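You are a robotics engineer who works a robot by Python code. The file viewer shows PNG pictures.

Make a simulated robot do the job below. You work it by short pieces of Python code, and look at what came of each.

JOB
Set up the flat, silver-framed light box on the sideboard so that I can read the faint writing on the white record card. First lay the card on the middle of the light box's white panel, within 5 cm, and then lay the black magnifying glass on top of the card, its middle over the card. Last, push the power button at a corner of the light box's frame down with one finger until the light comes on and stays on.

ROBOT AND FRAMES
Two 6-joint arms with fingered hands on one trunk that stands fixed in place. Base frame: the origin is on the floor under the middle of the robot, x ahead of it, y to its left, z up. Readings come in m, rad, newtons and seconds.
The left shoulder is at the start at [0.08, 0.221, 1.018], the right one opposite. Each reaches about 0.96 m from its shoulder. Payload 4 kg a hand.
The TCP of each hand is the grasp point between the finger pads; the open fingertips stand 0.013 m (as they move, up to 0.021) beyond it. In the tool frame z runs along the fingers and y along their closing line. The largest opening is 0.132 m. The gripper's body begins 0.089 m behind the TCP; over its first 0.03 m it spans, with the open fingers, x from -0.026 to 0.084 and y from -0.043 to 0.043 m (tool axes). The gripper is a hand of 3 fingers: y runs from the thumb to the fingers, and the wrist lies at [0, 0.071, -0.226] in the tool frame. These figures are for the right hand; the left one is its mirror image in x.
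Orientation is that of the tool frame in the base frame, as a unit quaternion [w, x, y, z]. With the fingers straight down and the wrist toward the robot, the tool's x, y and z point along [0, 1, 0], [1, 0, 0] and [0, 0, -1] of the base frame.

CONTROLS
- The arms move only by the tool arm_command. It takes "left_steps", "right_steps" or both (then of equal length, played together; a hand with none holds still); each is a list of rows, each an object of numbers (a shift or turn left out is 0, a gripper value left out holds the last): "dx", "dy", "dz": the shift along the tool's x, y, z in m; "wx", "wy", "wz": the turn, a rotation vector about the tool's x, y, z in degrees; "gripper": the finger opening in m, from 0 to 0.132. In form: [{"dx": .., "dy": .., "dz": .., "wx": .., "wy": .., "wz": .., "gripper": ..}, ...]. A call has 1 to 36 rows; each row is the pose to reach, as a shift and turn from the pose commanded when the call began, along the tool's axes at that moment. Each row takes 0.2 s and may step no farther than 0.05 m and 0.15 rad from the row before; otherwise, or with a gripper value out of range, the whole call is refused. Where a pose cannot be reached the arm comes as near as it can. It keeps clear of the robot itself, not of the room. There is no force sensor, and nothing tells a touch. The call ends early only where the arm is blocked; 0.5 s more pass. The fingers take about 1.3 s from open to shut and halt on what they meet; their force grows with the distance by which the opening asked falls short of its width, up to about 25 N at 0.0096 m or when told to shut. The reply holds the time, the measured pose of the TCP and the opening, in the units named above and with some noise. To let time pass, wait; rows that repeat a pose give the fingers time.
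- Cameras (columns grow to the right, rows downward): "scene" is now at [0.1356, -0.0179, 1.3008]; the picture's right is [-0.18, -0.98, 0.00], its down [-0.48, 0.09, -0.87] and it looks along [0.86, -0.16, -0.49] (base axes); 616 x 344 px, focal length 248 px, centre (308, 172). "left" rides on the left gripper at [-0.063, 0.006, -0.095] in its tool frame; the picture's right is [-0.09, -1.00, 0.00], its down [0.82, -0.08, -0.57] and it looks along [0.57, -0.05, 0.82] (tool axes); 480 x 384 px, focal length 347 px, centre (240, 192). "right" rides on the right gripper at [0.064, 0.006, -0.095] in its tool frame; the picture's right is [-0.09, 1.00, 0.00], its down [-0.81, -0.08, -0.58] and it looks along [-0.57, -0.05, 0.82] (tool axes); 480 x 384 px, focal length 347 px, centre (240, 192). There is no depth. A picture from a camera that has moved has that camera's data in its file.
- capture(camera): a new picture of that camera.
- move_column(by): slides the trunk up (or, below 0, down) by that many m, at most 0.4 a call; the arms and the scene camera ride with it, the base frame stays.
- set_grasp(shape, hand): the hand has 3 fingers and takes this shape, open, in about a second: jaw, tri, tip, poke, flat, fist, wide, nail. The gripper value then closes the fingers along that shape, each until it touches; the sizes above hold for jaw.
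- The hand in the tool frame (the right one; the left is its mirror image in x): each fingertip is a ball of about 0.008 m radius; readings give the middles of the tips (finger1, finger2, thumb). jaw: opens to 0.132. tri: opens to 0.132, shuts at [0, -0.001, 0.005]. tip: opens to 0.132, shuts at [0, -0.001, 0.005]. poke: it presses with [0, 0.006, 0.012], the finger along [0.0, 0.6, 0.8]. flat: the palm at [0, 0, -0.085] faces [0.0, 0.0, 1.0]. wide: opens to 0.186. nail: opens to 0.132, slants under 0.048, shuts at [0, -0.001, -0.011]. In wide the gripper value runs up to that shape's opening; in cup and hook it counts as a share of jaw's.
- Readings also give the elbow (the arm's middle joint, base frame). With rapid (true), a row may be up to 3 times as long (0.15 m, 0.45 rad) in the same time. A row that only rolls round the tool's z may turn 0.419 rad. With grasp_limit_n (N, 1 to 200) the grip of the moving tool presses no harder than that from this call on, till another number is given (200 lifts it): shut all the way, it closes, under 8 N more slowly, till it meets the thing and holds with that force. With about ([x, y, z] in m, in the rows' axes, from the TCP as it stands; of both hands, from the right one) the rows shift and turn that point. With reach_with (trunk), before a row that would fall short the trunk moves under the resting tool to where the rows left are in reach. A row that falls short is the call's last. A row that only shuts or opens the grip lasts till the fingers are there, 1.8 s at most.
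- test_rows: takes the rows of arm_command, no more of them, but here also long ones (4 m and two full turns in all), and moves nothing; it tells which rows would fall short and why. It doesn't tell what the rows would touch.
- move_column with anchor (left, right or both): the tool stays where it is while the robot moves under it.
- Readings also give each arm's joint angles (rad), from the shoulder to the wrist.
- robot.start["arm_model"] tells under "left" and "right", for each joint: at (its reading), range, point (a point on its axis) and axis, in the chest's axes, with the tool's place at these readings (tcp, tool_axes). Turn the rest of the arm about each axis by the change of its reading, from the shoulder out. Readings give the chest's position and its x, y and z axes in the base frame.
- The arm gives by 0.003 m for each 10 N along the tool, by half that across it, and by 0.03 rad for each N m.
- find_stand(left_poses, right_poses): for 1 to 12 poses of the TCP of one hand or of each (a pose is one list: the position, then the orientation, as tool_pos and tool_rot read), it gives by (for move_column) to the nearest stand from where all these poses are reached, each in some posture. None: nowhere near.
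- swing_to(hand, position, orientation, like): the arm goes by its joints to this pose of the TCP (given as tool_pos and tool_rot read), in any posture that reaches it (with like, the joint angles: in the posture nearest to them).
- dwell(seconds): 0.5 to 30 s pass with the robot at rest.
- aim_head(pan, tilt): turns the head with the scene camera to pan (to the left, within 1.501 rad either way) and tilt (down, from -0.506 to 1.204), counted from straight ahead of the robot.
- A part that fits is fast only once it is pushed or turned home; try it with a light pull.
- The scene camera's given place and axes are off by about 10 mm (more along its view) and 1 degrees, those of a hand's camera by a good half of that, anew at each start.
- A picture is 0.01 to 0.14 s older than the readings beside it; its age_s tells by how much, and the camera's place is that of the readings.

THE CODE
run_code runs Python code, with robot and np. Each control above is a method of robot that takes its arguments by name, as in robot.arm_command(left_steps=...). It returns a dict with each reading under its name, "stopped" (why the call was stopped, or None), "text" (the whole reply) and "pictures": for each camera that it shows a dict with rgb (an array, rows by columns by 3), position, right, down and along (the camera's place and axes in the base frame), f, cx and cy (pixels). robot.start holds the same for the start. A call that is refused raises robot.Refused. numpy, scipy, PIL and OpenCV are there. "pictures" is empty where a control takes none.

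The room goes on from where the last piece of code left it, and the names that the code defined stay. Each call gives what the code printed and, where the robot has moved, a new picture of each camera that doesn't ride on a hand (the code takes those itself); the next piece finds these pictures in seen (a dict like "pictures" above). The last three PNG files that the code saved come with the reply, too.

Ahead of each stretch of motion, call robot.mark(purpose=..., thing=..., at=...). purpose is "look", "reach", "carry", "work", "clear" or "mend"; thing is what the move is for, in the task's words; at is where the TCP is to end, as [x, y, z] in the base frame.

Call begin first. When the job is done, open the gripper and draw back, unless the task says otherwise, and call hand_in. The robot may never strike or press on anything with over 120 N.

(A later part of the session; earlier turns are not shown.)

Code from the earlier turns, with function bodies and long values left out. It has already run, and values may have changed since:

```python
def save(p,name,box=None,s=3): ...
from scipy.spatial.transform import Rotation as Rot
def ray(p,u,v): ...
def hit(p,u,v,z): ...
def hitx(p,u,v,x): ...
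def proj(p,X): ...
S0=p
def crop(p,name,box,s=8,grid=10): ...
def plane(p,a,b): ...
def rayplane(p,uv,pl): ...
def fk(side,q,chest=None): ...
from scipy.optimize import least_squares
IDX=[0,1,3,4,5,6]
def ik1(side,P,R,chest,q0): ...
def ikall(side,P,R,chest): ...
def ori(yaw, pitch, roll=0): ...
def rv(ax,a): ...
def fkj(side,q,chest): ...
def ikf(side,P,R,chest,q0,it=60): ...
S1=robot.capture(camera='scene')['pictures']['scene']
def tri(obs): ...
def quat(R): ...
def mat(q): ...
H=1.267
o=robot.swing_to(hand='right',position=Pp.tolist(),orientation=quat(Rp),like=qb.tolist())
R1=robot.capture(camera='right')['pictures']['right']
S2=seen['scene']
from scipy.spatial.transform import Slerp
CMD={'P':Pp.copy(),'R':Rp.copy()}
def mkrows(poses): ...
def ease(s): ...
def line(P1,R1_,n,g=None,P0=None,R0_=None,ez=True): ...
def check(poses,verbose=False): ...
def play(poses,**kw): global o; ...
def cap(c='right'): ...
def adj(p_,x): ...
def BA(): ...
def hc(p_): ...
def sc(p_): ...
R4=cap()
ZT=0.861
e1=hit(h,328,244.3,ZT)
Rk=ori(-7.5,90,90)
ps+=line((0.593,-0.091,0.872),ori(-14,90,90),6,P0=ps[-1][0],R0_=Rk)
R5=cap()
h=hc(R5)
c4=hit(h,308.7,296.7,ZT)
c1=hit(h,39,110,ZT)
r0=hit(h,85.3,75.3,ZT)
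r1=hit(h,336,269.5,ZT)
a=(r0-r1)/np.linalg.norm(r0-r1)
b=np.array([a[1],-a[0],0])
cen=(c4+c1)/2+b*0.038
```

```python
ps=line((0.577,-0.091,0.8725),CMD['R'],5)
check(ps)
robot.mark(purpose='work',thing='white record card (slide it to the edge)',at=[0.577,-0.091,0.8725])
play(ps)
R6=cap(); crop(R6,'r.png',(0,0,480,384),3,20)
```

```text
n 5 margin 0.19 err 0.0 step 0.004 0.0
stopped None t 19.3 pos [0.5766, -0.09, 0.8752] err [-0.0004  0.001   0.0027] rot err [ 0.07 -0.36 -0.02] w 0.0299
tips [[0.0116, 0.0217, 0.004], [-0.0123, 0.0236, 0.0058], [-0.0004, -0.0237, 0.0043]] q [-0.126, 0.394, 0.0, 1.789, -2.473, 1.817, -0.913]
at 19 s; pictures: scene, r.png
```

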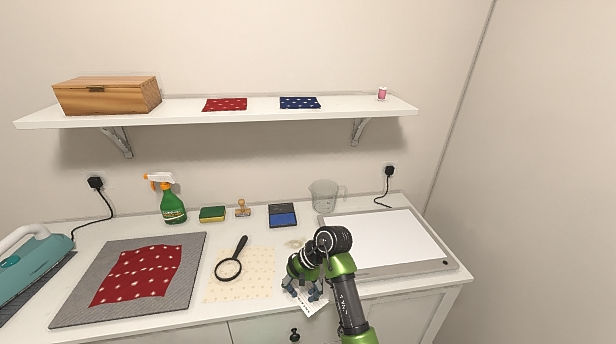

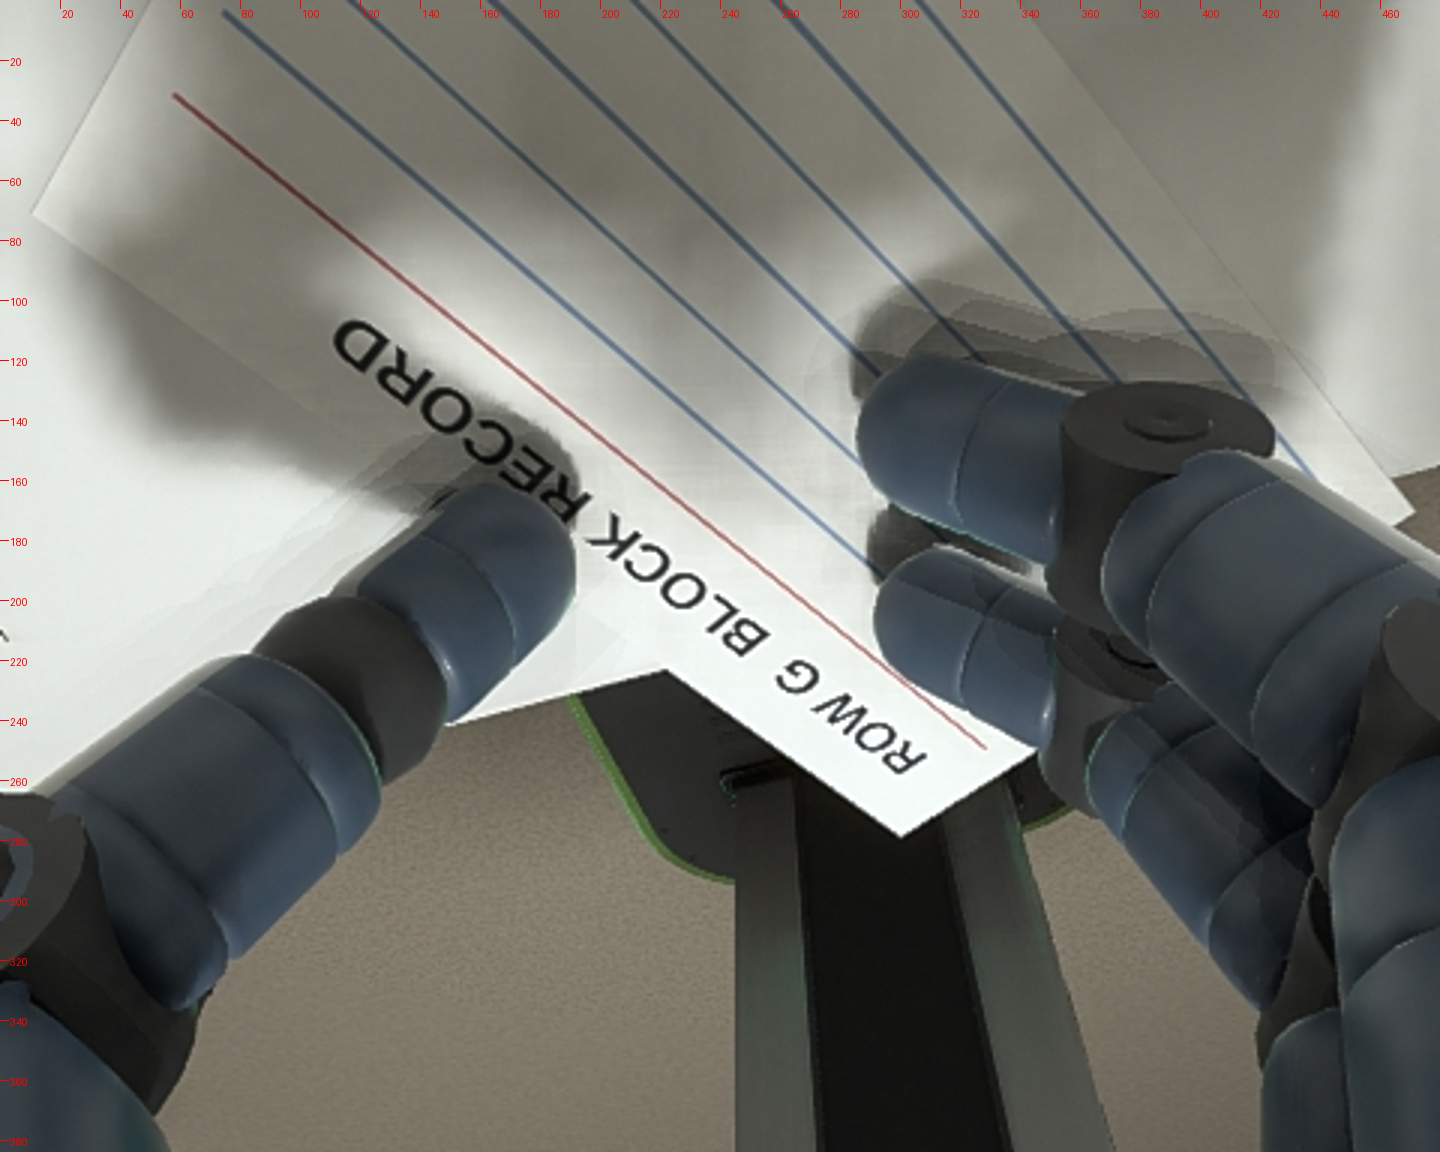

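```python
h=hc(R6)
c4=hit(h,300.5,279.3,ZT); c1=hit(h,10.5,70.5,ZT); c3=hit(h,471.5,170.5,ZT); r0=hit(h,57.7,31.3,ZT); r1=hit(h,329,249.5,ZT)
print('c4',c4,'c1',c1,'c3',c3,'red',r0,r1,np.linalg.norm(r0-r1),'edge',hit(h,148,241.3,ZT),hit(h,221,223.3,ZT),hit(h,470,157.5,ZT))
a=(r0-r1)/np.linalg.norm(r0-r1); b=np.array([a[1],-a[0],0]); print('yaw',np.degrees(np.arctan2(a[1],a[0])))
cen=(c1+c3)/2; print('centre',cen,'mid',(c4+c3)/2)
s1=sc(S1); s2=sc(S2); s0=sc(S0)
print('knob',tri([(s0,(294.3,287)),(s1,(294.5,337))]),tri([(s0,(133,308.5)),(s0,(133,308.5))]) if 0 else '')
for z in (0.875,0.88,0.885):
    K=np.array([hit(s1,323.5,217,z),hit(s2,408.8,208.8,z),hit(s2,447.2,257,z),hit(s1,341.3,271,z)])
    print(z,K,K.mean(0),'button',hit(s2,445.4,262.6,z),'hand NL',hit(hc(R1),451.5,301,z))
print(tri([(s1,(341.3,271)),(hc(R1),(451.5,301))]))
print(tri([(s1,(323.5,217)),(s0,(327,163.5))]))
```

```text
c4 [ 0.5175 -0.0965  0.861 ] c1 [ 0.6328 -0.0381  0.861 ] c3 [ 0.5524 -0.1653  0.861 ] red [ 0.6371 -0.0577  0.861 ] [ 0.5312 -0.1118  0.861 ] 0.11884082467749238 edge [ 0.5593 -0.044   0.861 ] [ 0.5585 -0.0752  0.861 ] [ 0.558  -0.1647  0.861 ]
yaw 27.03488810644925
centre [ 0.5926 -0.1017  0.861 ] mid [ 0.5349 -0.1309  0.861 ]
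knob (array([ 0.5465, -0.0596,  0.7083]), [array([-0.3,  0. ]), array([ 0.3, -0. ])]) 
0.875 [[ 0.9029 -0.2283  0.875 ]
 [ 0.8982 -0.6106  0.875 ]
 [ 0.6318 -0.6041  0.875 ]
 [ 0.6361 -0.2242  0.875 ]] [ 0.7672 -0.4168  0.875 ] button [ 0.6113 -0.5823  0.875 ] hand NL [ 0.6263 -0.2251  0.875 ]
0.88 [[ 0.8972 -0.2267  0.88  ]
 [ 0.8926 -0.6062  0.88  ]
 [ 0.6281 -0.5997  0.88  ]
 [ 0.6324 -0.2226  0.88  ]] [ 0.7626 -0.4138  0.88  ] button [ 0.6078 -0.5781  0.88  ] hand NL [ 0.6292 -0.2221  0.88  ]
0.885 [[ 0.8916 -0.2251  0.885 ]
 [ 0.8869 -0.6018  0.885 ]
 [ 0.6244 -0.5953  0.885 ]
 [ 0.6287 -0.221   0.885 ]] [ 0.7579 -0.4108  0.885 ] button [ 0.6043 -0.5739  0.885 ] hand NL [ 0.6321 -0.219   0.885 ]
(array([ 0.6305, -0.2214,  0.8822]), [array([-0.1,  0.1]), array([0.9, 0.1])])
(array([ 0.8957, -0.2264,  0.8813]), [array([0., 0.]), array([-0., -0.])])
at 19 s; pictures: none, as the robot has not moved
```

```python
YP=20
Rg=ori(YP,2,180)
Cp=np.array([0.5415,-0.1135,0.861])      # where the tip balls are to meet
Pg=Cp-Rg@np.array([0,0,0.0045])
Ppre=Pg-Rg[:,2]*0.05
from scipy.interpolate import CubicSpline
def bez(ctrl,s):
    c=[np.array(x,float) for x in ctrl]
    while len(c)>1: c=[c[i]*(1-s)+c[i+1]*s for i in range(len(c)-1)]
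    return c[0]
Rs=CMD['R']; sl=Slerp([0,1],Rot.from_matrix([Rs,Rg])); print(np.degrees(Rot.from_matrix(Rs.T@Rg).magnitude()))
ps=[(CMD['P']+[0,0,0.009],Rs,None)]
n=22
for i in range(1,n+1):
    s=ease(i/n)
    ps.append((bez([ps[0][0],ps[0][0]+[0,0,0.07],Ppre+[-0.03,-0.01,0.06],Ppre],s),sl(min(s,1)).as_matrix(),0.04 if i>3 else None))
check(ps,True)
def handpts(w):
    L=[]
    for x in (-0.02,0.02):
        for y,z in [(w/2+0.008,0.013),(w/2+0.016,0.005),(w/2+0.045,-0.035),(0.06,-0.09),(0.05,-0.138)]:
            L+= [(x,y,z),(x,-y,z)]
    L+=[(0.084,y,z) for y in (-0.025,0.03) for z in (-0.08,-0.12)]
    return np.array(L)
for P,R,g in ps:
    W=P+handpts(0.04)@R.T
    m=W[W[:,0]>0.51]; print(round((m[:,2].min()-0.861),3) if len(m) else '-',end=' ')
print(robot.test_rows(right_steps=mkrows(ps+line(Pg,Rg,3,P0=Ppre,R0_=Rg)))['text'])
```

```text
101.13935959414869
[ 0.577 -0.091  0.882] [-0.13  0.41  1.78 -2.47  1.83 -0.9 ] dq 0.01 wr [ 0.56 -0.16  1.11] el [ 0.26 -0.2   0.94]
[ 0.577 -0.091  0.886] [-0.12  0.4   1.81 -2.46  1.81 -0.89] dq 0.03 wr [ 0.55 -0.16  1.11] el [ 0.26 -0.2   0.94]
[ 0.576 -0.091  0.891] [-0.11  0.38  1.85 -2.44  1.79 -0.88] dq 0.04 wr [ 0.55 -0.17  1.11] el [ 0.25 -0.2   0.93]
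[ 0.575 -0.092  0.897] [-0.09  0.35  1.89 -2.42  1.75 -0.87] dq 0.05 wr [ 0.53 -0.18  1.11] el [ 0.24 -0.21  0.93]
[ 0.572 -0.093  0.903] [-0.07  0.32  1.94 -2.39  1.71 -0.86] dq 0.05 wr [ 0.52 -0.19  1.11] el [ 0.23 -0.21  0.92]
[ 0.569 -0.095  0.908] [-0.05  0.27  2.   -2.36  1.65 -0.86] dq 0.06 wr [ 0.5  -0.2   1.11] el [ 0.22 -0.21  0.92]
[ 0.564 -0.097  0.914] [-0.03  0.22  2.06 -2.32  1.58 -0.86] dq 0.07 wr [ 0.48 -0.21  1.1 ] el [ 0.2  -0.22  0.91]
[ 0.557 -0.1    0.918] [ 0.    0.16  2.12 -2.29  1.51 -0.87] dq 0.08 wr [ 0.46 -0.22  1.1 ] el [ 0.18 -0.22  0.9 ]
[ 0.549 -0.103  0.921] [ 0.03  0.09  2.17 -2.24  1.41 -0.9 ] dq 0.09 wr [ 0.44 -0.23  1.09] el [ 0.15 -0.22  0.9 ]
[ 0.541 -0.107  0.922] [ 0.06  0.01  2.22 -2.19  1.31 -0.94] dq 0.1 wr [ 0.41 -0.24  1.07] el [ 0.12 -0.22  0.89]
[ 0.532 -0.111  0.922] [ 0.09 -0.08  2.25 -2.12  1.21 -1.  ] dq 0.11 wr [ 0.39 -0.25  1.05] el [ 0.09 -0.22  0.89]
[ 0.522 -0.115  0.921] [ 0.12 -0.17  2.27 -2.03  1.09 -1.09] dq 0.11 wr [ 0.37 -0.25  1.03] el [ 0.06 -0.22  0.89]
[ 0.513 -0.119  0.918] [ 0.14 -0.25  2.27 -1.91  0.99 -1.21] dq 0.12 wr [ 0.35 -0.26  1.01] el [ 0.02 -0.21  0.89]
[ 0.505 -0.123  0.914] [ 0.16 -0.33  2.26 -1.76  0.9  -1.37] dq 0.15 wr [ 0.33 -0.26  0.98] el [-0.   -0.21  0.9 ]
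[ 0.498 -0.126  0.909] [ 0.16 -0.39  2.23 -1.57  0.82 -1.55] dq 0.18 wr [ 0.31 -0.26  0.96] el [-0.03 -0.2   0.91]
[ 0.493 -0.129  0.903] [ 0.16 -0.44  2.18 -1.37  0.78 -1.75] dq 0.2 wr [ 0.3  -0.26  0.93] el [-0.04 -0.2   0.91]
[ 0.489 -0.131  0.896] [ 0.14 -0.47  2.13 -1.16  0.75 -1.96] dq 0.21 wr [ 0.29 -0.25  0.91] el [-0.06 -0.2   0.92]
[ 0.486 -0.133  0.89 ] [ 0.12 -0.49  2.07 -0.95  0.76 -2.17] dq 0.21 wr [ 0.28 -0.24  0.88] el [-0.06 -0.2   0.92]
[ 0.485 -0.133  0.883] [ 0.08 -0.49  2.   -0.75  0.78 -2.35] dq 0.19 wr [ 0.27 -0.24  0.86] el [-0.06 -0.21  0.92]
[ 0.486 -0.133  0.877] [ 0.04 -0.49  1.94 -0.59  0.81 -2.5 ] dq 0.16 wr [ 0.27 -0.23  0.84] el [-0.06 -0.22  0.92]
[ 0.487 -0.133  0.871] [ 0.   -0.48  1.88 -0.46  0.85 -2.63] dq 0.13 wr [ 0.27 -0.22  0.82] el [-0.06 -0.22  0.92]
[ 0.489 -0.133  0.866] [-0.03 -0.46  1.83 -0.36  0.89 -2.72] dq 0.1 wr [ 0.27 -0.22  0.81] el [-0.05 -0.23  0.91]
[ 0.49  -0.132  0.863] [-0.06 -0.45  1.8  -0.29  0.93 -2.78] dq 0.07 wr [ 0.28 -0.21  0.8 ] el [-0.05 -0.23  0.91]
n 23 margin 0.18 err 0.0 step 0.01 0.106
0.008 0.01 0.014 0.018 0.022 0.026 0.029 0.031 0.032 0.032 0.03 0.036 0.031 0.027 0.021 0.065 0.06 0.054 - - - - 0.029 every row is in reach
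right fingertips at the last pose, as now bent (base frame): [[0.545, -0.125, 0.839], [0.537, -0.102, 0.837], [0.542, -0.113, 0.885]]
at 19 s; pictures: scene
```

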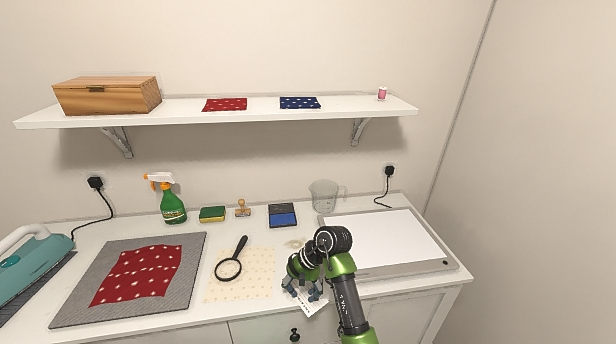

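```python
ps=[(CMD['P']+[0,0,0.010],Rs,None)]
n=18
for i in range(1,n+1):
    s=min(1,ease(i/n))
    ps.append((bez([ps[0][0],ps[0][0]+[0,0,0.07],Ppre+[-0.03,-0.01,0.06],Ppre],s),sl(s).as_matrix(),0.04 if i>3 else None))
check(ps)
robot.mark(purpose='reach',thing='white record card',at=Pg.tolist())
play(ps)
R7=cap(); crop(R7,'r.png',(0,0,480,384),3,20)
S7=cap('scene'); crop(S7,'a.png',(270,260,360,344),10)
```

```text
n 19 margin 0.17 err 0.0 step 0.013 0.13
stopped None t 23.7 pos [0.4911, -0.1319, 0.8653] err [0.0008 0.0002 0.0024] rot err [-0.06  0.03  0.1 ] w 0.0391
tips [[0.0121, 0.0283, 0.0052], [-0.0114, 0.0288, 0.0059], [0.0003, -0.0291, 0.0039]] q [-0.049, -0.454, 0.0, 1.806, -0.297, 0.925, -2.772]
at 24 s; pictures: scene, r.png, a.png
```

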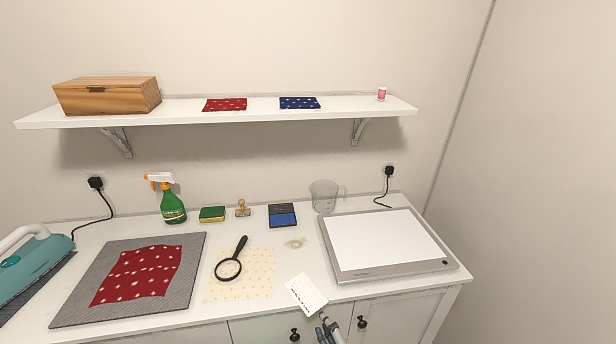

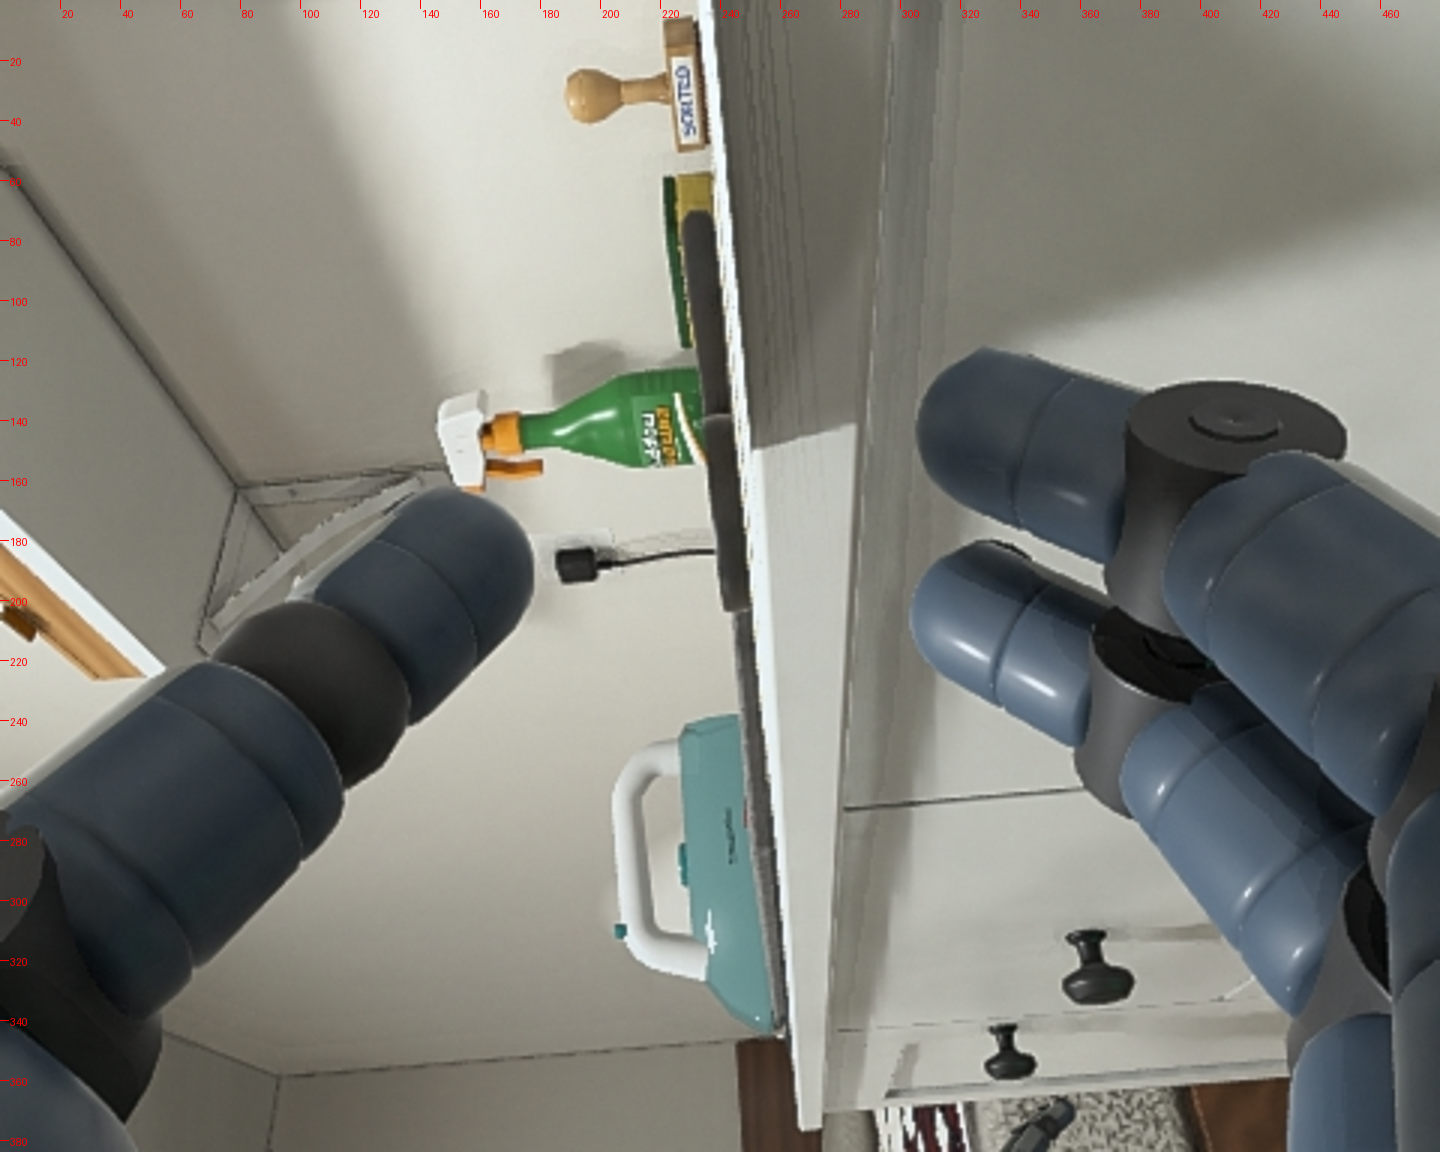

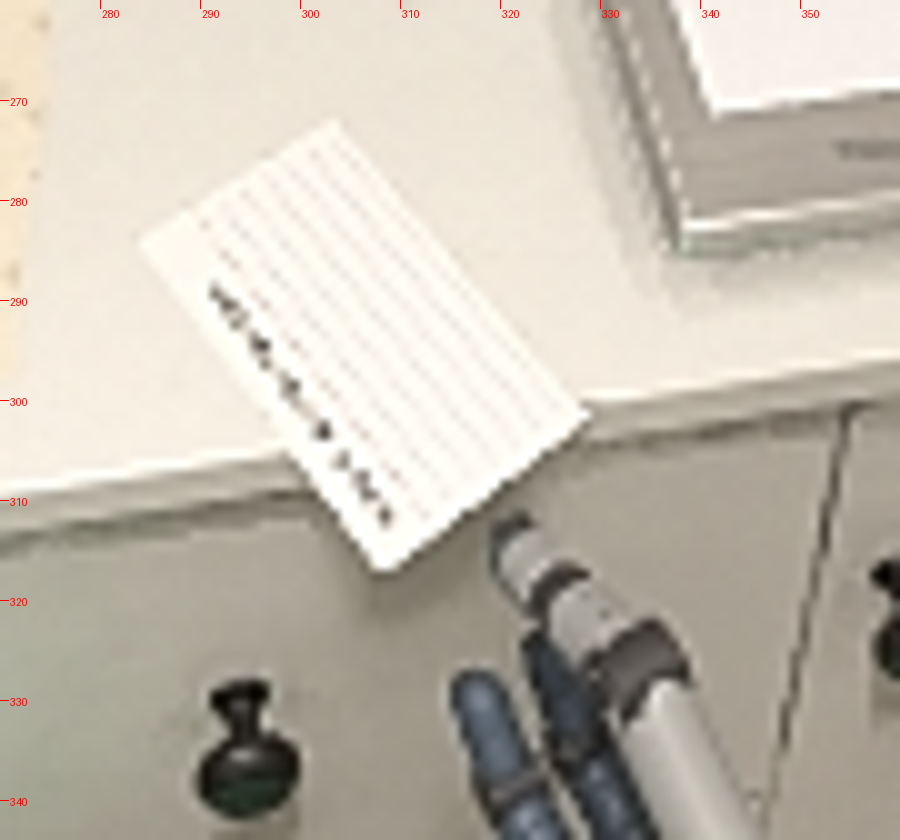

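```python
s7=sc(S7)
print([hit(s7,*uv,ZT) for uv in [(283.5,284),(303.5,271.5),(329.3,301.2),(308.3,317.7)]])
Pg2=Pg+[-0.0005,0,-0.0015]
ps=line(Pg2,Rg,5)+[(Pg2,Rg,0.0)]
check(ps)
robot.mark(purpose='reach',thing='white record card',at=Pg2.tolist())
play(ps,grasp_limit_n=10)
R8=cap(); crop(R8,'r.png',(0,0,480,384),3,20)
S8=cap('scene'); crop(S8,'a.png',(270,260,360,344),10)
```

```text
[array([ 0.6291, -0.0365,  0.861 ]), array([ 0.6643, -0.1054,  0.861 ]), array([ 0.5508, -0.1635,  0.861 ]), array([ 0.5139, -0.0942,  0.861 ])]
n 6 margin 0.16 err 0.0 step 0.013 0.0
stopped None t 27.2 pos [0.5352, -0.1168, 0.8614] err [-0.0016 -0.0018  0.0017] rot err [-0.17  0.01 -0.01] w 0.0036
tips [[0.0117, 0.0143, 0.0024], [-0.0123, 0.0086, 0.005], [-0.0004, -0.0049, 0.003]] q [-0.105, -0.33, 0.0, 1.71, -0.253, 0.885, -2.827]
at 27 s; pictures: scene, r.png, a.png
```

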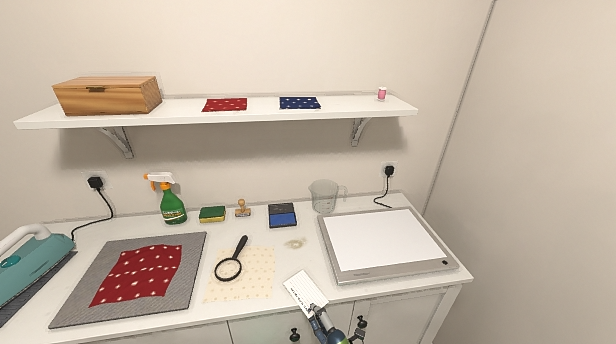

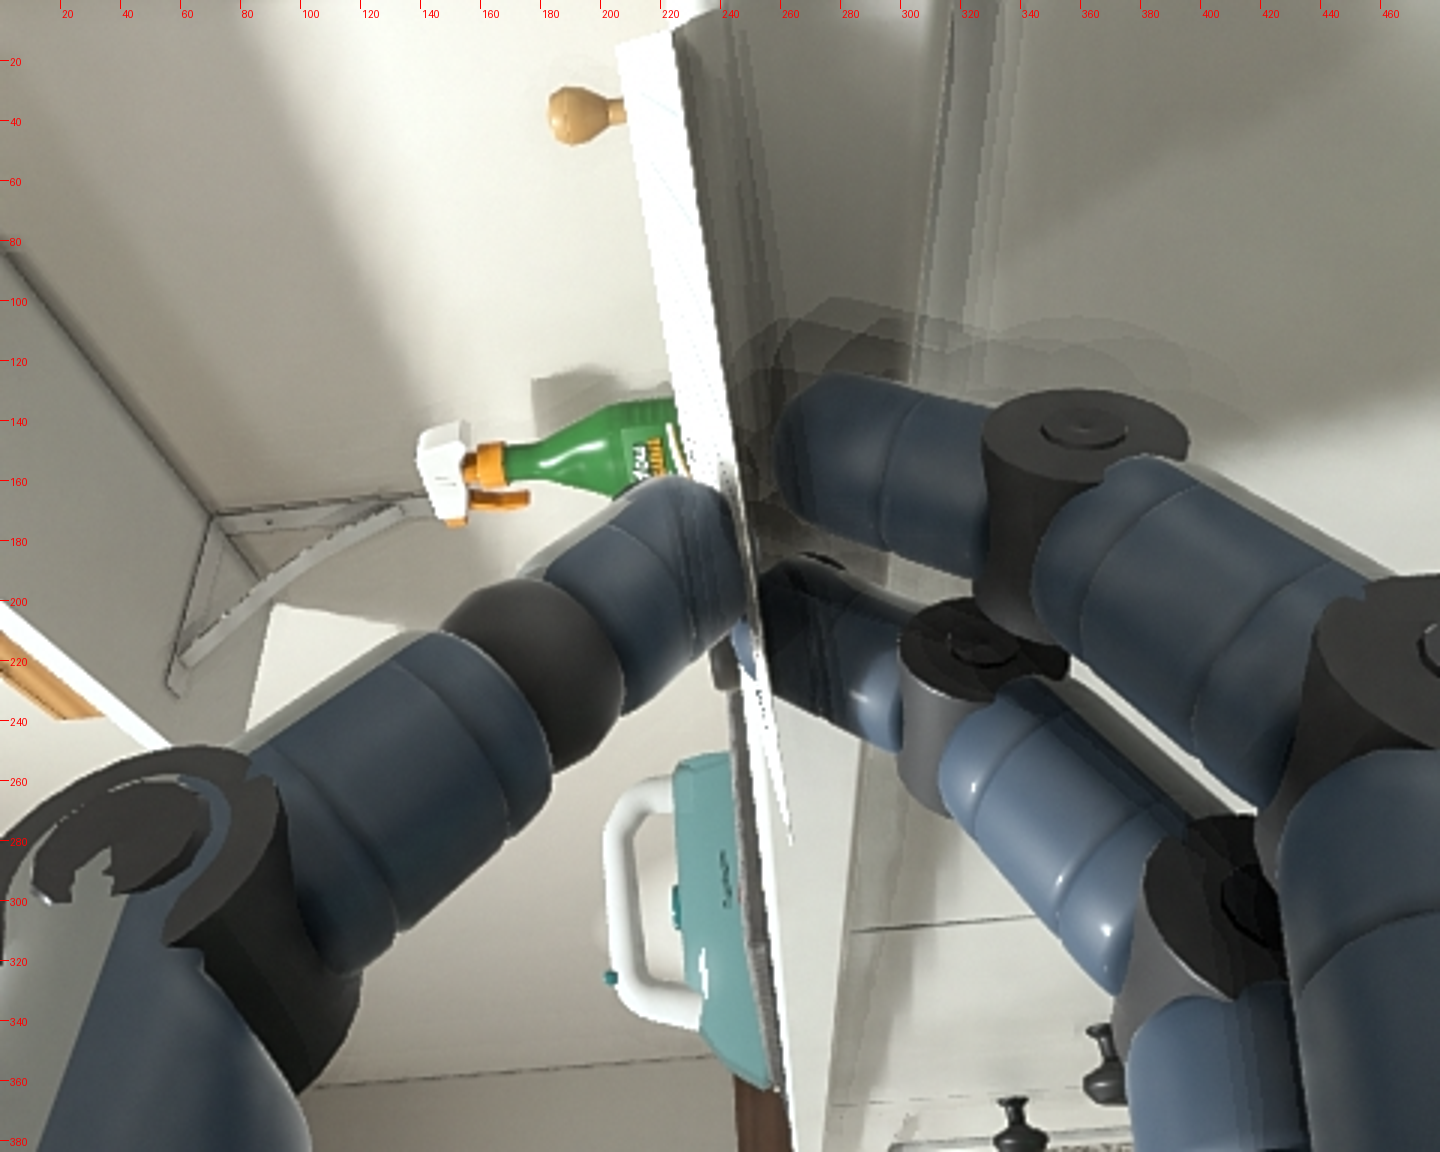

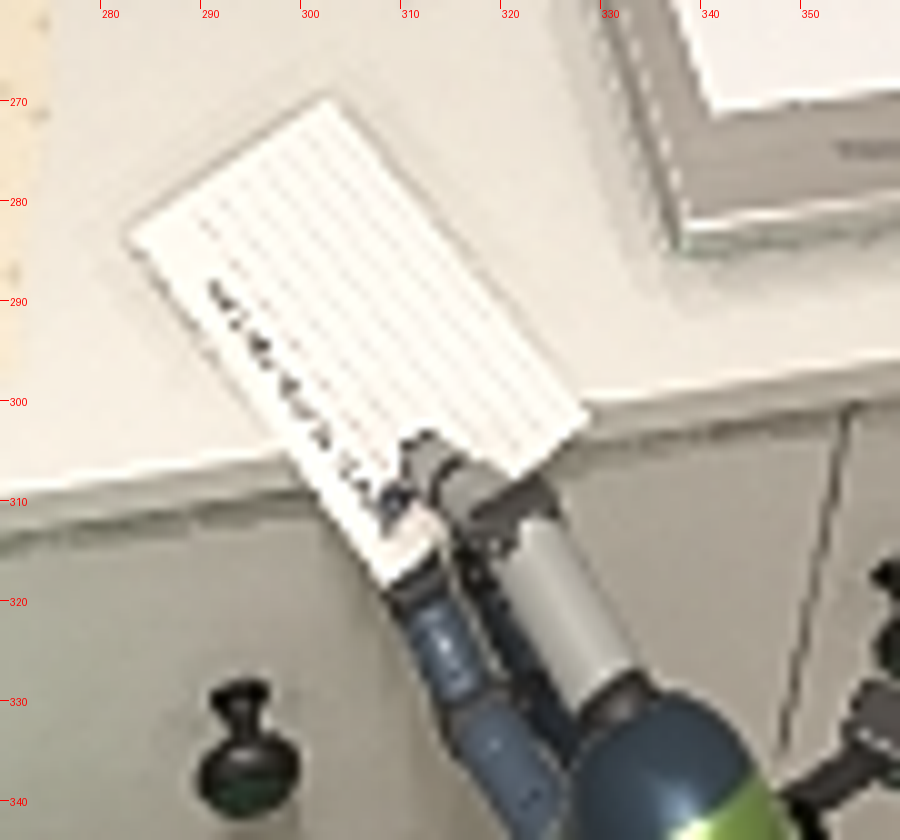

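```python
Pl=np.array([0.54,-0.135,0.935]); Rl=ori(17,6,180)
sl=Slerp([0,1],Rot.from_matrix([Rg,Rl])); n=7; P0=CMD['P'].copy()
ps=[(bez([P0,P0+[-0.012,-0.003,0.015],P0+[-0.008,-0.005,0.055],Pl],ease(i/n)),sl(min(1,ease(i/n))).as_matrix(),None) for i in range(1,n+1)]
check(ps)
robot.mark(purpose='carry',thing='white record card',at=[0.71,-0.41,0.925])
play(ps)
R9=cap(); crop(R9,'r.png',(0,0,480,384),3,20)
S9=cap('scene'); crop(S9,'a.png',(270,240,360,344),10)
```

```text
n 7 margin 0.15 err 0.0 step 0.017 0.016
stopped None t 29.1 pos [0.5394, -0.1367, 0.9326] err [-0.0006 -0.0017 -0.0024] rot err [0.27 0.01 0.2 ] w 0.002
tips [[0.0125, 0.014, 0.0038], [-0.0121, 0.0061, 0.0049], [-0.0001, -0.0038, 0.0029]] q [-0.068, -0.387, 0.0, 2.018, -0.347, 0.574, -2.714]
at 29 s; pictures: scene, r.png, a.png
```

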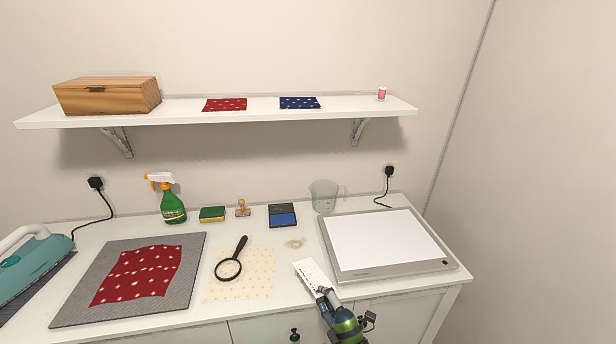

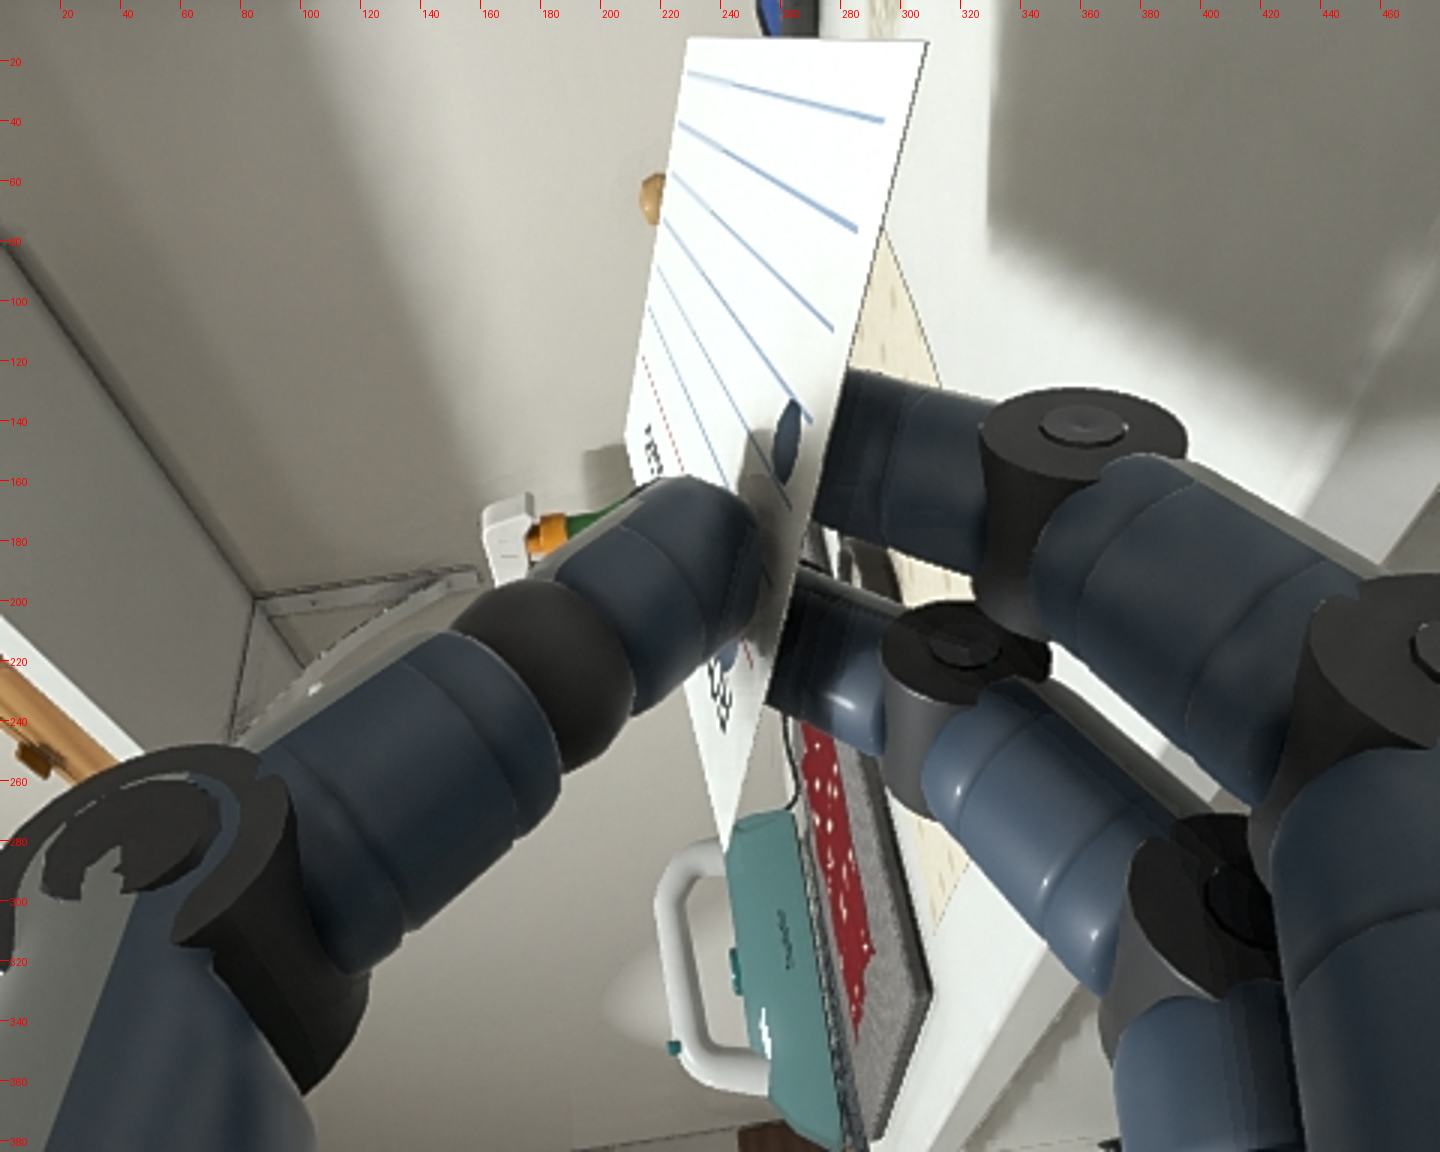

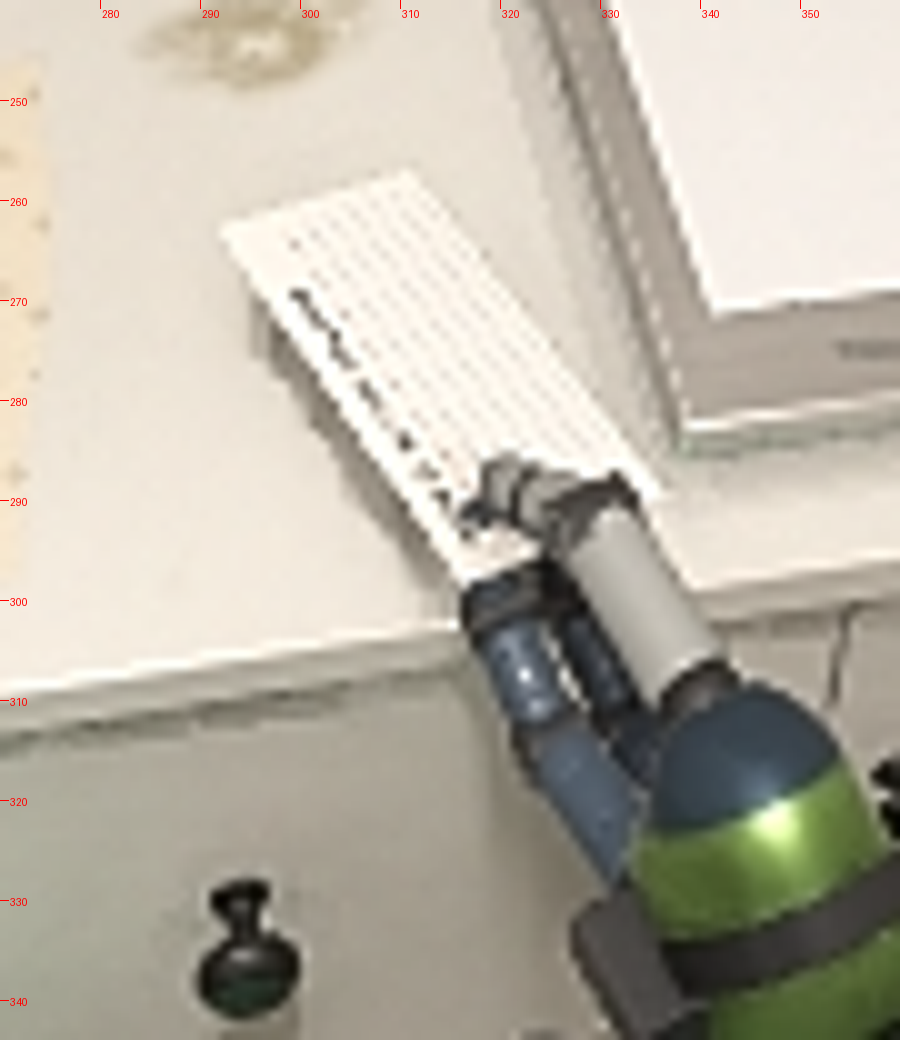

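```python
CL,CW=0.128,0.0765
CK=np.array([[CL/2,CW/2,0],[CL/2,-CW/2,0],[-CL/2,-CW/2,0],[-CL/2,CW/2,0]])
def fitcard(obs,x0):
    def res(x):
        W=x[:3]+Rot.from_rotvec(x[3:]).apply(CK)
        return np.concatenate([(proj(p_,W[i])-uv)/s for p_,i,uv,s in obs])
    s=least_squares(res,x0); print('res',s.fun.round(1))
    return s.x[:3],Rot.from_rotvec(s.x[3:]).as_matrix()
h=hc(R9); s9=sc(S9)
cP,cR_=fitcard([(h,0,(208,144),1.5),(h,1,(229.3,12.5),1),(h,2,(309.5,14),1),(h,3,(241.5,281),2),(s9,0,(291.7,262.7),1),(s9,1,(310.3,257),1),(s9,2,(337,289.5),1.5),(s9,3,(316.5,298.7),1.5)],np.r_[0.59,-0.12,0.93,0.3,0,0.4])
Pt=np.array(o['right_tool_pos']); Rt=mat(o['right_tool_rot'])
tP=Rt.T@(cP-Pt); tR=Rt.T@cR_
print(cP,Rot.from_matrix(cR_).as_euler('ZYX',degrees=True)); print('in tool',tP,tR)
def hit_tool(p_,uv,x):
    o_,d=ray(p_,*uv); o_=Rt.T@(o_-Pt); d=Rt.T@d; return o_+d*(x-o_[0])/d[0]
for n_,uv,x in [('f1 j1 cap',(361,142),0.021),('f1 j1 cap edge',(395,146),0.021),('f2 j1',(321,216),-0.003),('f2 j2',(425,300),-0.001),('f2 j2 edge',(376,296),-0.001),('f1 j2',(490,217),0.023),('th j2',(42,277),0.011)]: print(n_,hit_tool(h,uv,x))
s7=sc(S7)
crop(S7,'a.png',(310,195,480,300),8)
crop(S7,'b.png',(200,225,270,295),14,5)
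```

```text
res [-0.1  0.5  0.2  0.2 -0.1  0.1  0.2 -0.3  0.6 -0.6  1.5 -0.4  0.2 -0.1
  0.4 -0.4]
[ 0.592  -0.1244  0.9313] [23.5855 -4.7448 18.0126]
in tool [ 0.0038 -0.0043  0.0538] [[-0.1111 -0.9436  0.3118]
 [-0.1841 -0.2887 -0.9395]
 [ 0.9766 -0.1618 -0.1417]]
f1 j1 cap [ 0.021   0.0287 -0.0158]
f1 j1 cap edge [ 0.021   0.0353 -0.0191]
f2 j1 [-0.003   0.0209 -0.0127]
f2 j2 [-0.001   0.0359 -0.0438]
f2 j2 edge [-0.001   0.0267 -0.0421]
f1 j2 [ 0.023   0.0394 -0.0471]
th j2 [ 0.011  -0.0401 -0.0421]
at 29 s; pictures: a.png, b.png
```

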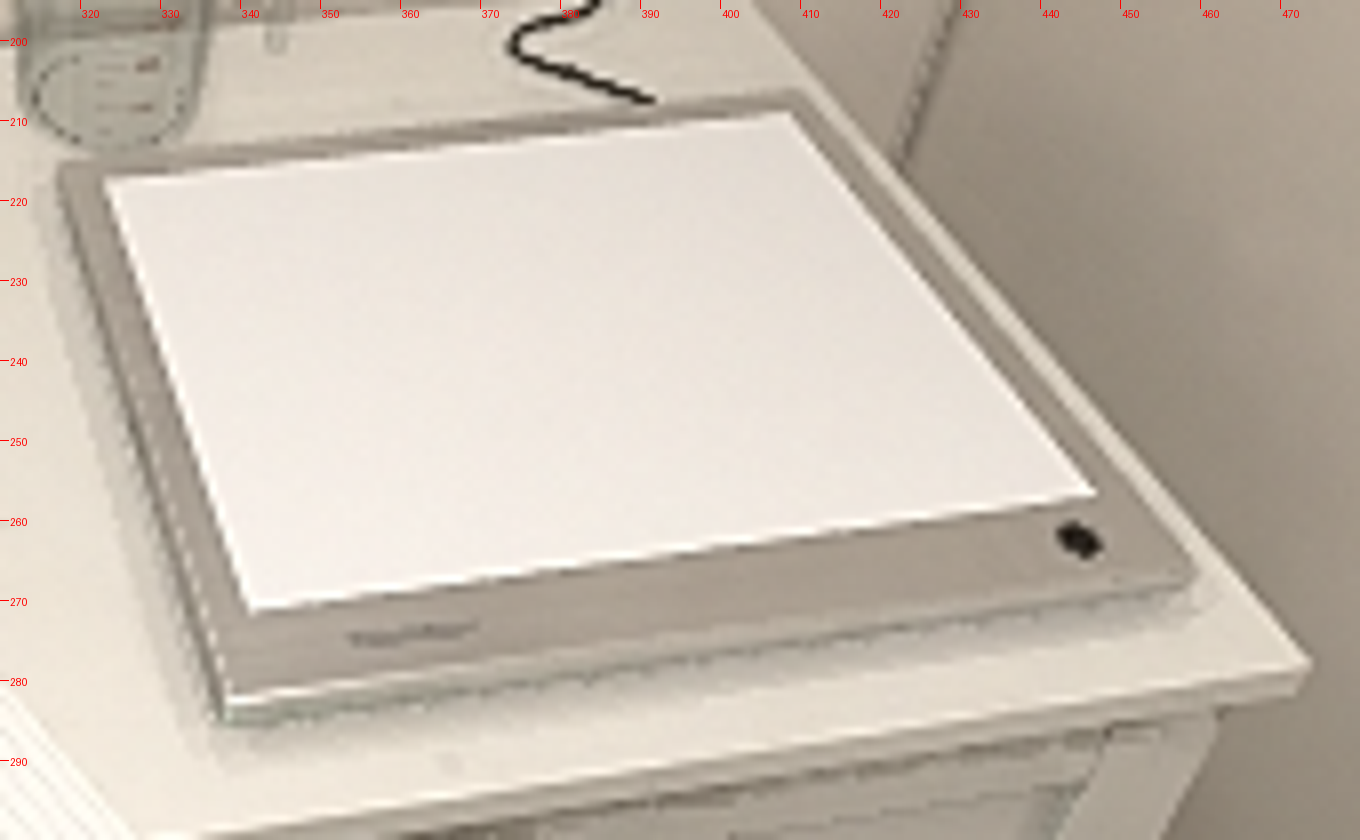

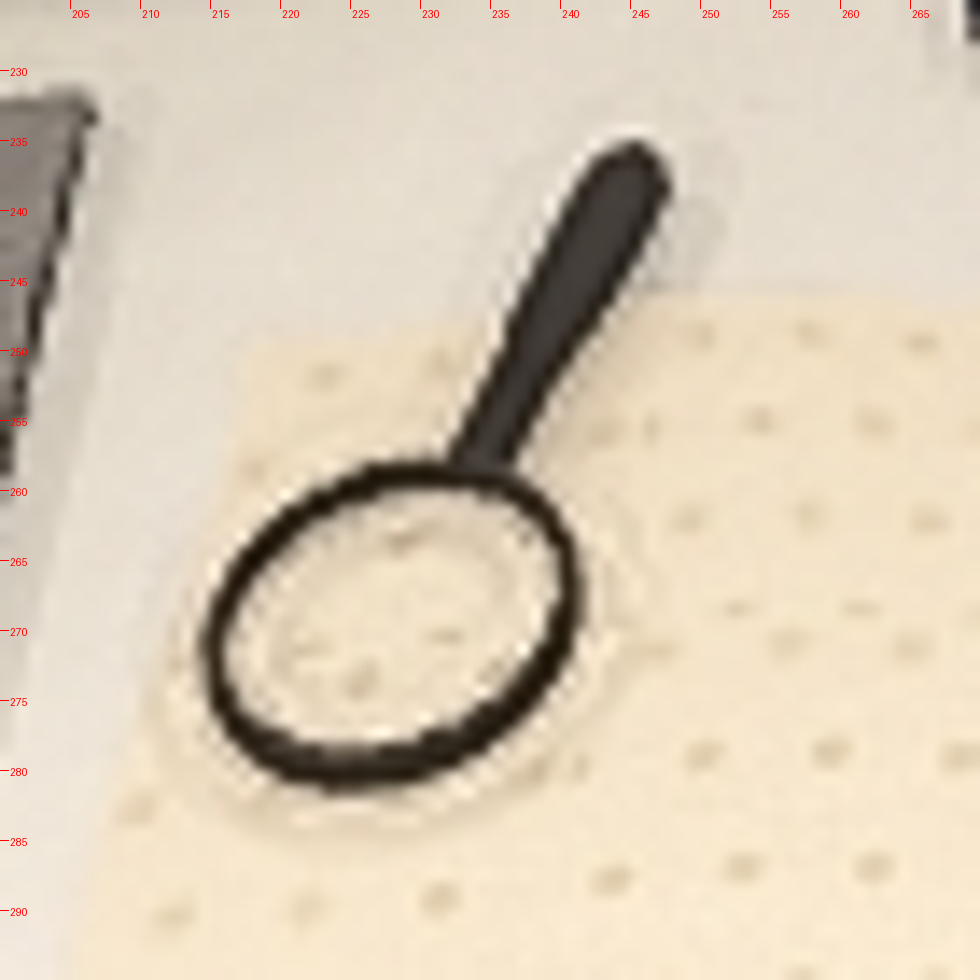

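```python
ZP=0.882
K=np.array([hit(s7,*uv,ZP) for uv in [(323.2,217.2),(408.8,208.8),(447.2,256.7),(341.4,271.3)]]); PC=K.mean(0); print(K,PC)
def laypose(yaw,pitch,roll,gap):
    Rc=Rot.from_euler('ZYX',[yaw,pitch,roll],degrees=True).as_matrix()
    Rh=Rc@tR.T
    W=(Rc@CK.T).T
    far=(W[0]+W[1])/2
    d=np.array([np.cos(np.radians(yaw)),np.sin(np.radians(yaw)),0])
    c=PC+d*0.068-far; c[2]=ZP+gap-W[:,2].min()
    return c-Rh@tP,Rh
for yaw in (0,5,10):
  for roll in (0,8):
    P,R=laypose(yaw,18,roll,0.002)
    q,e,mar,pts=ikf('right',P,R,H,[0.4,0.1,0,1.6,-1.3,0.4,-1.7]); print(yaw,roll,P,R[:,2],R[:,0],q[IDX].round(2),pts[5])
Play,Rlay=laypose(5,18,3,0.003)
P0=CMD['P'].copy(); sl=Slerp([0,1],Rot.from_matrix([CMD['R'],Rlay])); n=16
ps=[]
for i in range(1,n+1):
    s=min(1,ease(i/n)); ps.append((bez([P0,P0+[0.04,-0.09,0.035],Play+[-0.02,0.01,0.07],Play+[0,0,0.012]],s),sl(s).as_matrix(),None))
check(ps,True)
print([round(((P+R@tP+((R@tR)@CK.T).T)[:,2].min()-ZP),3) for P,R,g in ps])
```

```text
[[ 0.8942 -0.225   0.882 ]
 [ 0.8904 -0.6058  0.882 ]
 [ 0.6271 -0.5998  0.882 ]
 [ 0.6292 -0.2223  0.882 ]] [ 0.7602 -0.4132  0.882 ]
0 0 [ 0.7178 -0.4022  0.9224] [ 0.885  -0.1618 -0.4365] [-0.0094 -0.9436  0.3308] [ 0.39  0.16  1.69 -1.69  0.44 -1.69] [ 0.4853 -0.3862  0.9617]
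0 8 [ 0.7183 -0.4026  0.9289] [ 0.8785 -0.1405 -0.4566] [-0.0509 -0.9778  0.2031] [ 0.38  0.17  1.71 -1.79  0.37 -1.47] [ 0.4866 -0.382   0.9706]
5 0 [ 0.717  -0.4059  0.9224] [ 0.8958 -0.0841 -0.4365] [ 0.0729 -0.9409  0.3308] [ 0.44  0.18  1.66 -1.62  0.58 -1.73] [ 0.484  -0.4103  0.9617]
5 8 [ 0.7175 -0.4063  0.9289] [ 0.8874 -0.0634 -0.4566] [ 0.0345 -0.9786  0.2031] [ 0.43  0.19  1.68 -1.69  0.5  -1.53] [ 0.4849 -0.406   0.9706]
10 0 [ 0.7165 -0.4097  0.9224] [ 0.8997 -0.0057 -0.4365] [ 0.1546 -0.9309  0.3308] [ 0.48  0.22  1.62 -1.57  0.7  -1.75] [ 0.4848 -0.4344  0.9617]
10 8 [ 0.7171 -0.41    0.9289] [ 0.8896  0.0142 -0.4566] [ 0.1197 -0.9718  0.2031] [ 0.48  0.22  1.64 -1.62  0.63 -1.57] [ 0.4853 -0.43    0.9706]
[ 0.544 -0.143  0.938] [-0.05 -0.38  2.02 -0.4   0.55 -2.67] dq 0.05 wr [ 0.32 -0.21  0.89] el [-0.02 -0.23  0.9 ]
[ 0.55  -0.156  0.942] [-0.01 -0.37  2.04 -0.49  0.53 -2.58] dq 0.09 wr [ 0.33 -0.22  0.9 ] el [-0.02 -0.22  0.9 ]
[ 0.558 -0.172  0.948] [ 0.05 -0.34  2.06 -0.61  0.51 -2.45] dq 0.13 wr [ 0.33 -0.23  0.91] el [-0.01 -0.22  0.9 ]
[ 0.57  -0.193  0.953] [ 0.11 -0.31  2.06 -0.77  0.49 -2.29] dq 0.16 wr [ 0.34 -0.25  0.92] el [ 0.   -0.21  0.9 ]
[ 0.584 -0.217  0.959] [ 0.18 -0.27  2.07 -0.94  0.49 -2.12] dq 0.18 wr [ 0.35 -0.27  0.94] el [ 0.02 -0.21  0.9 ]
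[ 0.6   -0.244  0.964] [ 0.25 -0.21  2.05 -1.11  0.5  -1.95] dq 0.17 wr [ 0.37 -0.29  0.95] el [ 0.04 -0.21  0.89]
[ 0.618 -0.272  0.969] [ 0.3  -0.15  2.03 -1.26  0.52 -1.81] dq 0.15 wr [ 0.39 -0.32  0.96] el [ 0.06 -0.22  0.89]
[ 0.636 -0.301  0.971] [ 0.35 -0.08  1.99 -1.37  0.54 -1.7 ] dq 0.12 wr [ 0.4  -0.34  0.97] el [ 0.09 -0.22  0.89]
[ 0.654 -0.327  0.972] [ 0.39 -0.01  1.94 -1.46  0.56 -1.63] dq 0.09 wr [ 0.42 -0.36  0.98] el [ 0.11 -0.23  0.89]
[ 0.671 -0.35   0.971] [ 0.42  0.05  1.89 -1.53  0.57 -1.59] dq 0.07 wr [ 0.44 -0.38  0.98] el [ 0.13 -0.24  0.9 ]
[ 0.685 -0.37   0.967] [ 0.43  0.1   1.84 -1.58  0.58 -1.57] dq 0.05 wr [ 0.45 -0.39  0.99] el [ 0.15 -0.25  0.9 ]
[ 0.697 -0.385  0.962] [ 0.44  0.14  1.79 -1.62  0.58 -1.56] dq 0.05 wr [ 0.46 -0.4   0.99] el [ 0.16 -0.26  0.9 ]
[ 0.705 -0.395  0.956] [ 0.44  0.17  1.76 -1.65  0.58 -1.57] dq 0.04 wr [ 0.47 -0.41  0.99] el [ 0.17 -0.26  0.9 ]
[ 0.711 -0.401  0.949] [ 0.44  0.18  1.73 -1.67  0.57 -1.58] dq 0.03 wr [ 0.48 -0.41  0.98] el [ 0.17 -0.27  0.91]
[ 0.715 -0.405  0.943] [ 0.44  0.19  1.71 -1.69  0.56 -1.58] dq 0.02 wr [ 0.48 -0.41  0.98] el [ 0.18 -0.27  0.91]
[ 0.717 -0.406  0.938] [ 0.43  0.19  1.7  -1.7   0.55 -1.59] dq 0.01 wr [ 0.48 -0.41  0.98] el [ 0.18 -0.27  0.91]
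n 16 margin 0.33 err 0.0 step 0.034 0.045
[np.float64(0.038), np.float64(0.043), np.float64(0.049), np.float64(0.056), np.float64(0.059), np.float64(0.061), np.float64(0.063), np.float64(0.063), np.float64(0.061), np.float64(0.057), np.float64(0.051), np.float64(0.044), np.float64(0.036), np.float64(0.028), np.float64(0.021), np.float64(0.015)]
at 29 s; pictures: none, as the robot has not moved
```

```python
Play,Rlay=laypose(0,18,3,0.003)
P0=CMD['P'].copy(); sl=Slerp([0,1],Rot.from_matrix([CMD['R'],Rlay])); n=17
ps=[]
for i in range(1,n+1):
    s=min(1,ease(i/n)); ps.append((bez([P0,P0+[0.04,-0.09,0.035],Play+[-0.015,0.01,0.07],Play],s),sl(s).as_matrix(),None))
check(ps)
t_=robot.test_rows(right_steps=mkrows(ps))['text']; print(t_)
if 'every row is in reach' in t_:
    robot.mark(purpose='carry',thing='white record card',at=Play.tolist())
    play(ps)
    R10=cap(); crop(R10,'r.png',(0,0,480,384),3,20)
    S10=cap('scene'); crop(S10,'a.png',(310,195,480,320),8)
```

```text
n 17 margin 0.32 err 0.0 step 0.032 0.047
every row is in reach
right fingertips at the last pose, as now bent (base frame): [[0.715, -0.418, 0.916], [0.72, -0.393, 0.915], [0.722, -0.402, 0.928]]
stopped None t 32.9 pos [0.7184, -0.4029, 0.9269] err [ 0.0004 -0.0006  0.0011] rot err [-0.11 -0.07 -0.19] w 0.0006
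tips [[0.0121, 0.0126, 0.002], [-0.0121, 0.0061, 0.0049], [0.0001, -0.0046, 0.0038]] q [0.386, 0.162, 0.0, 1.709, -1.731, 0.417, -1.599]
at 33 s; pictures: scene, r.png, a.png
```

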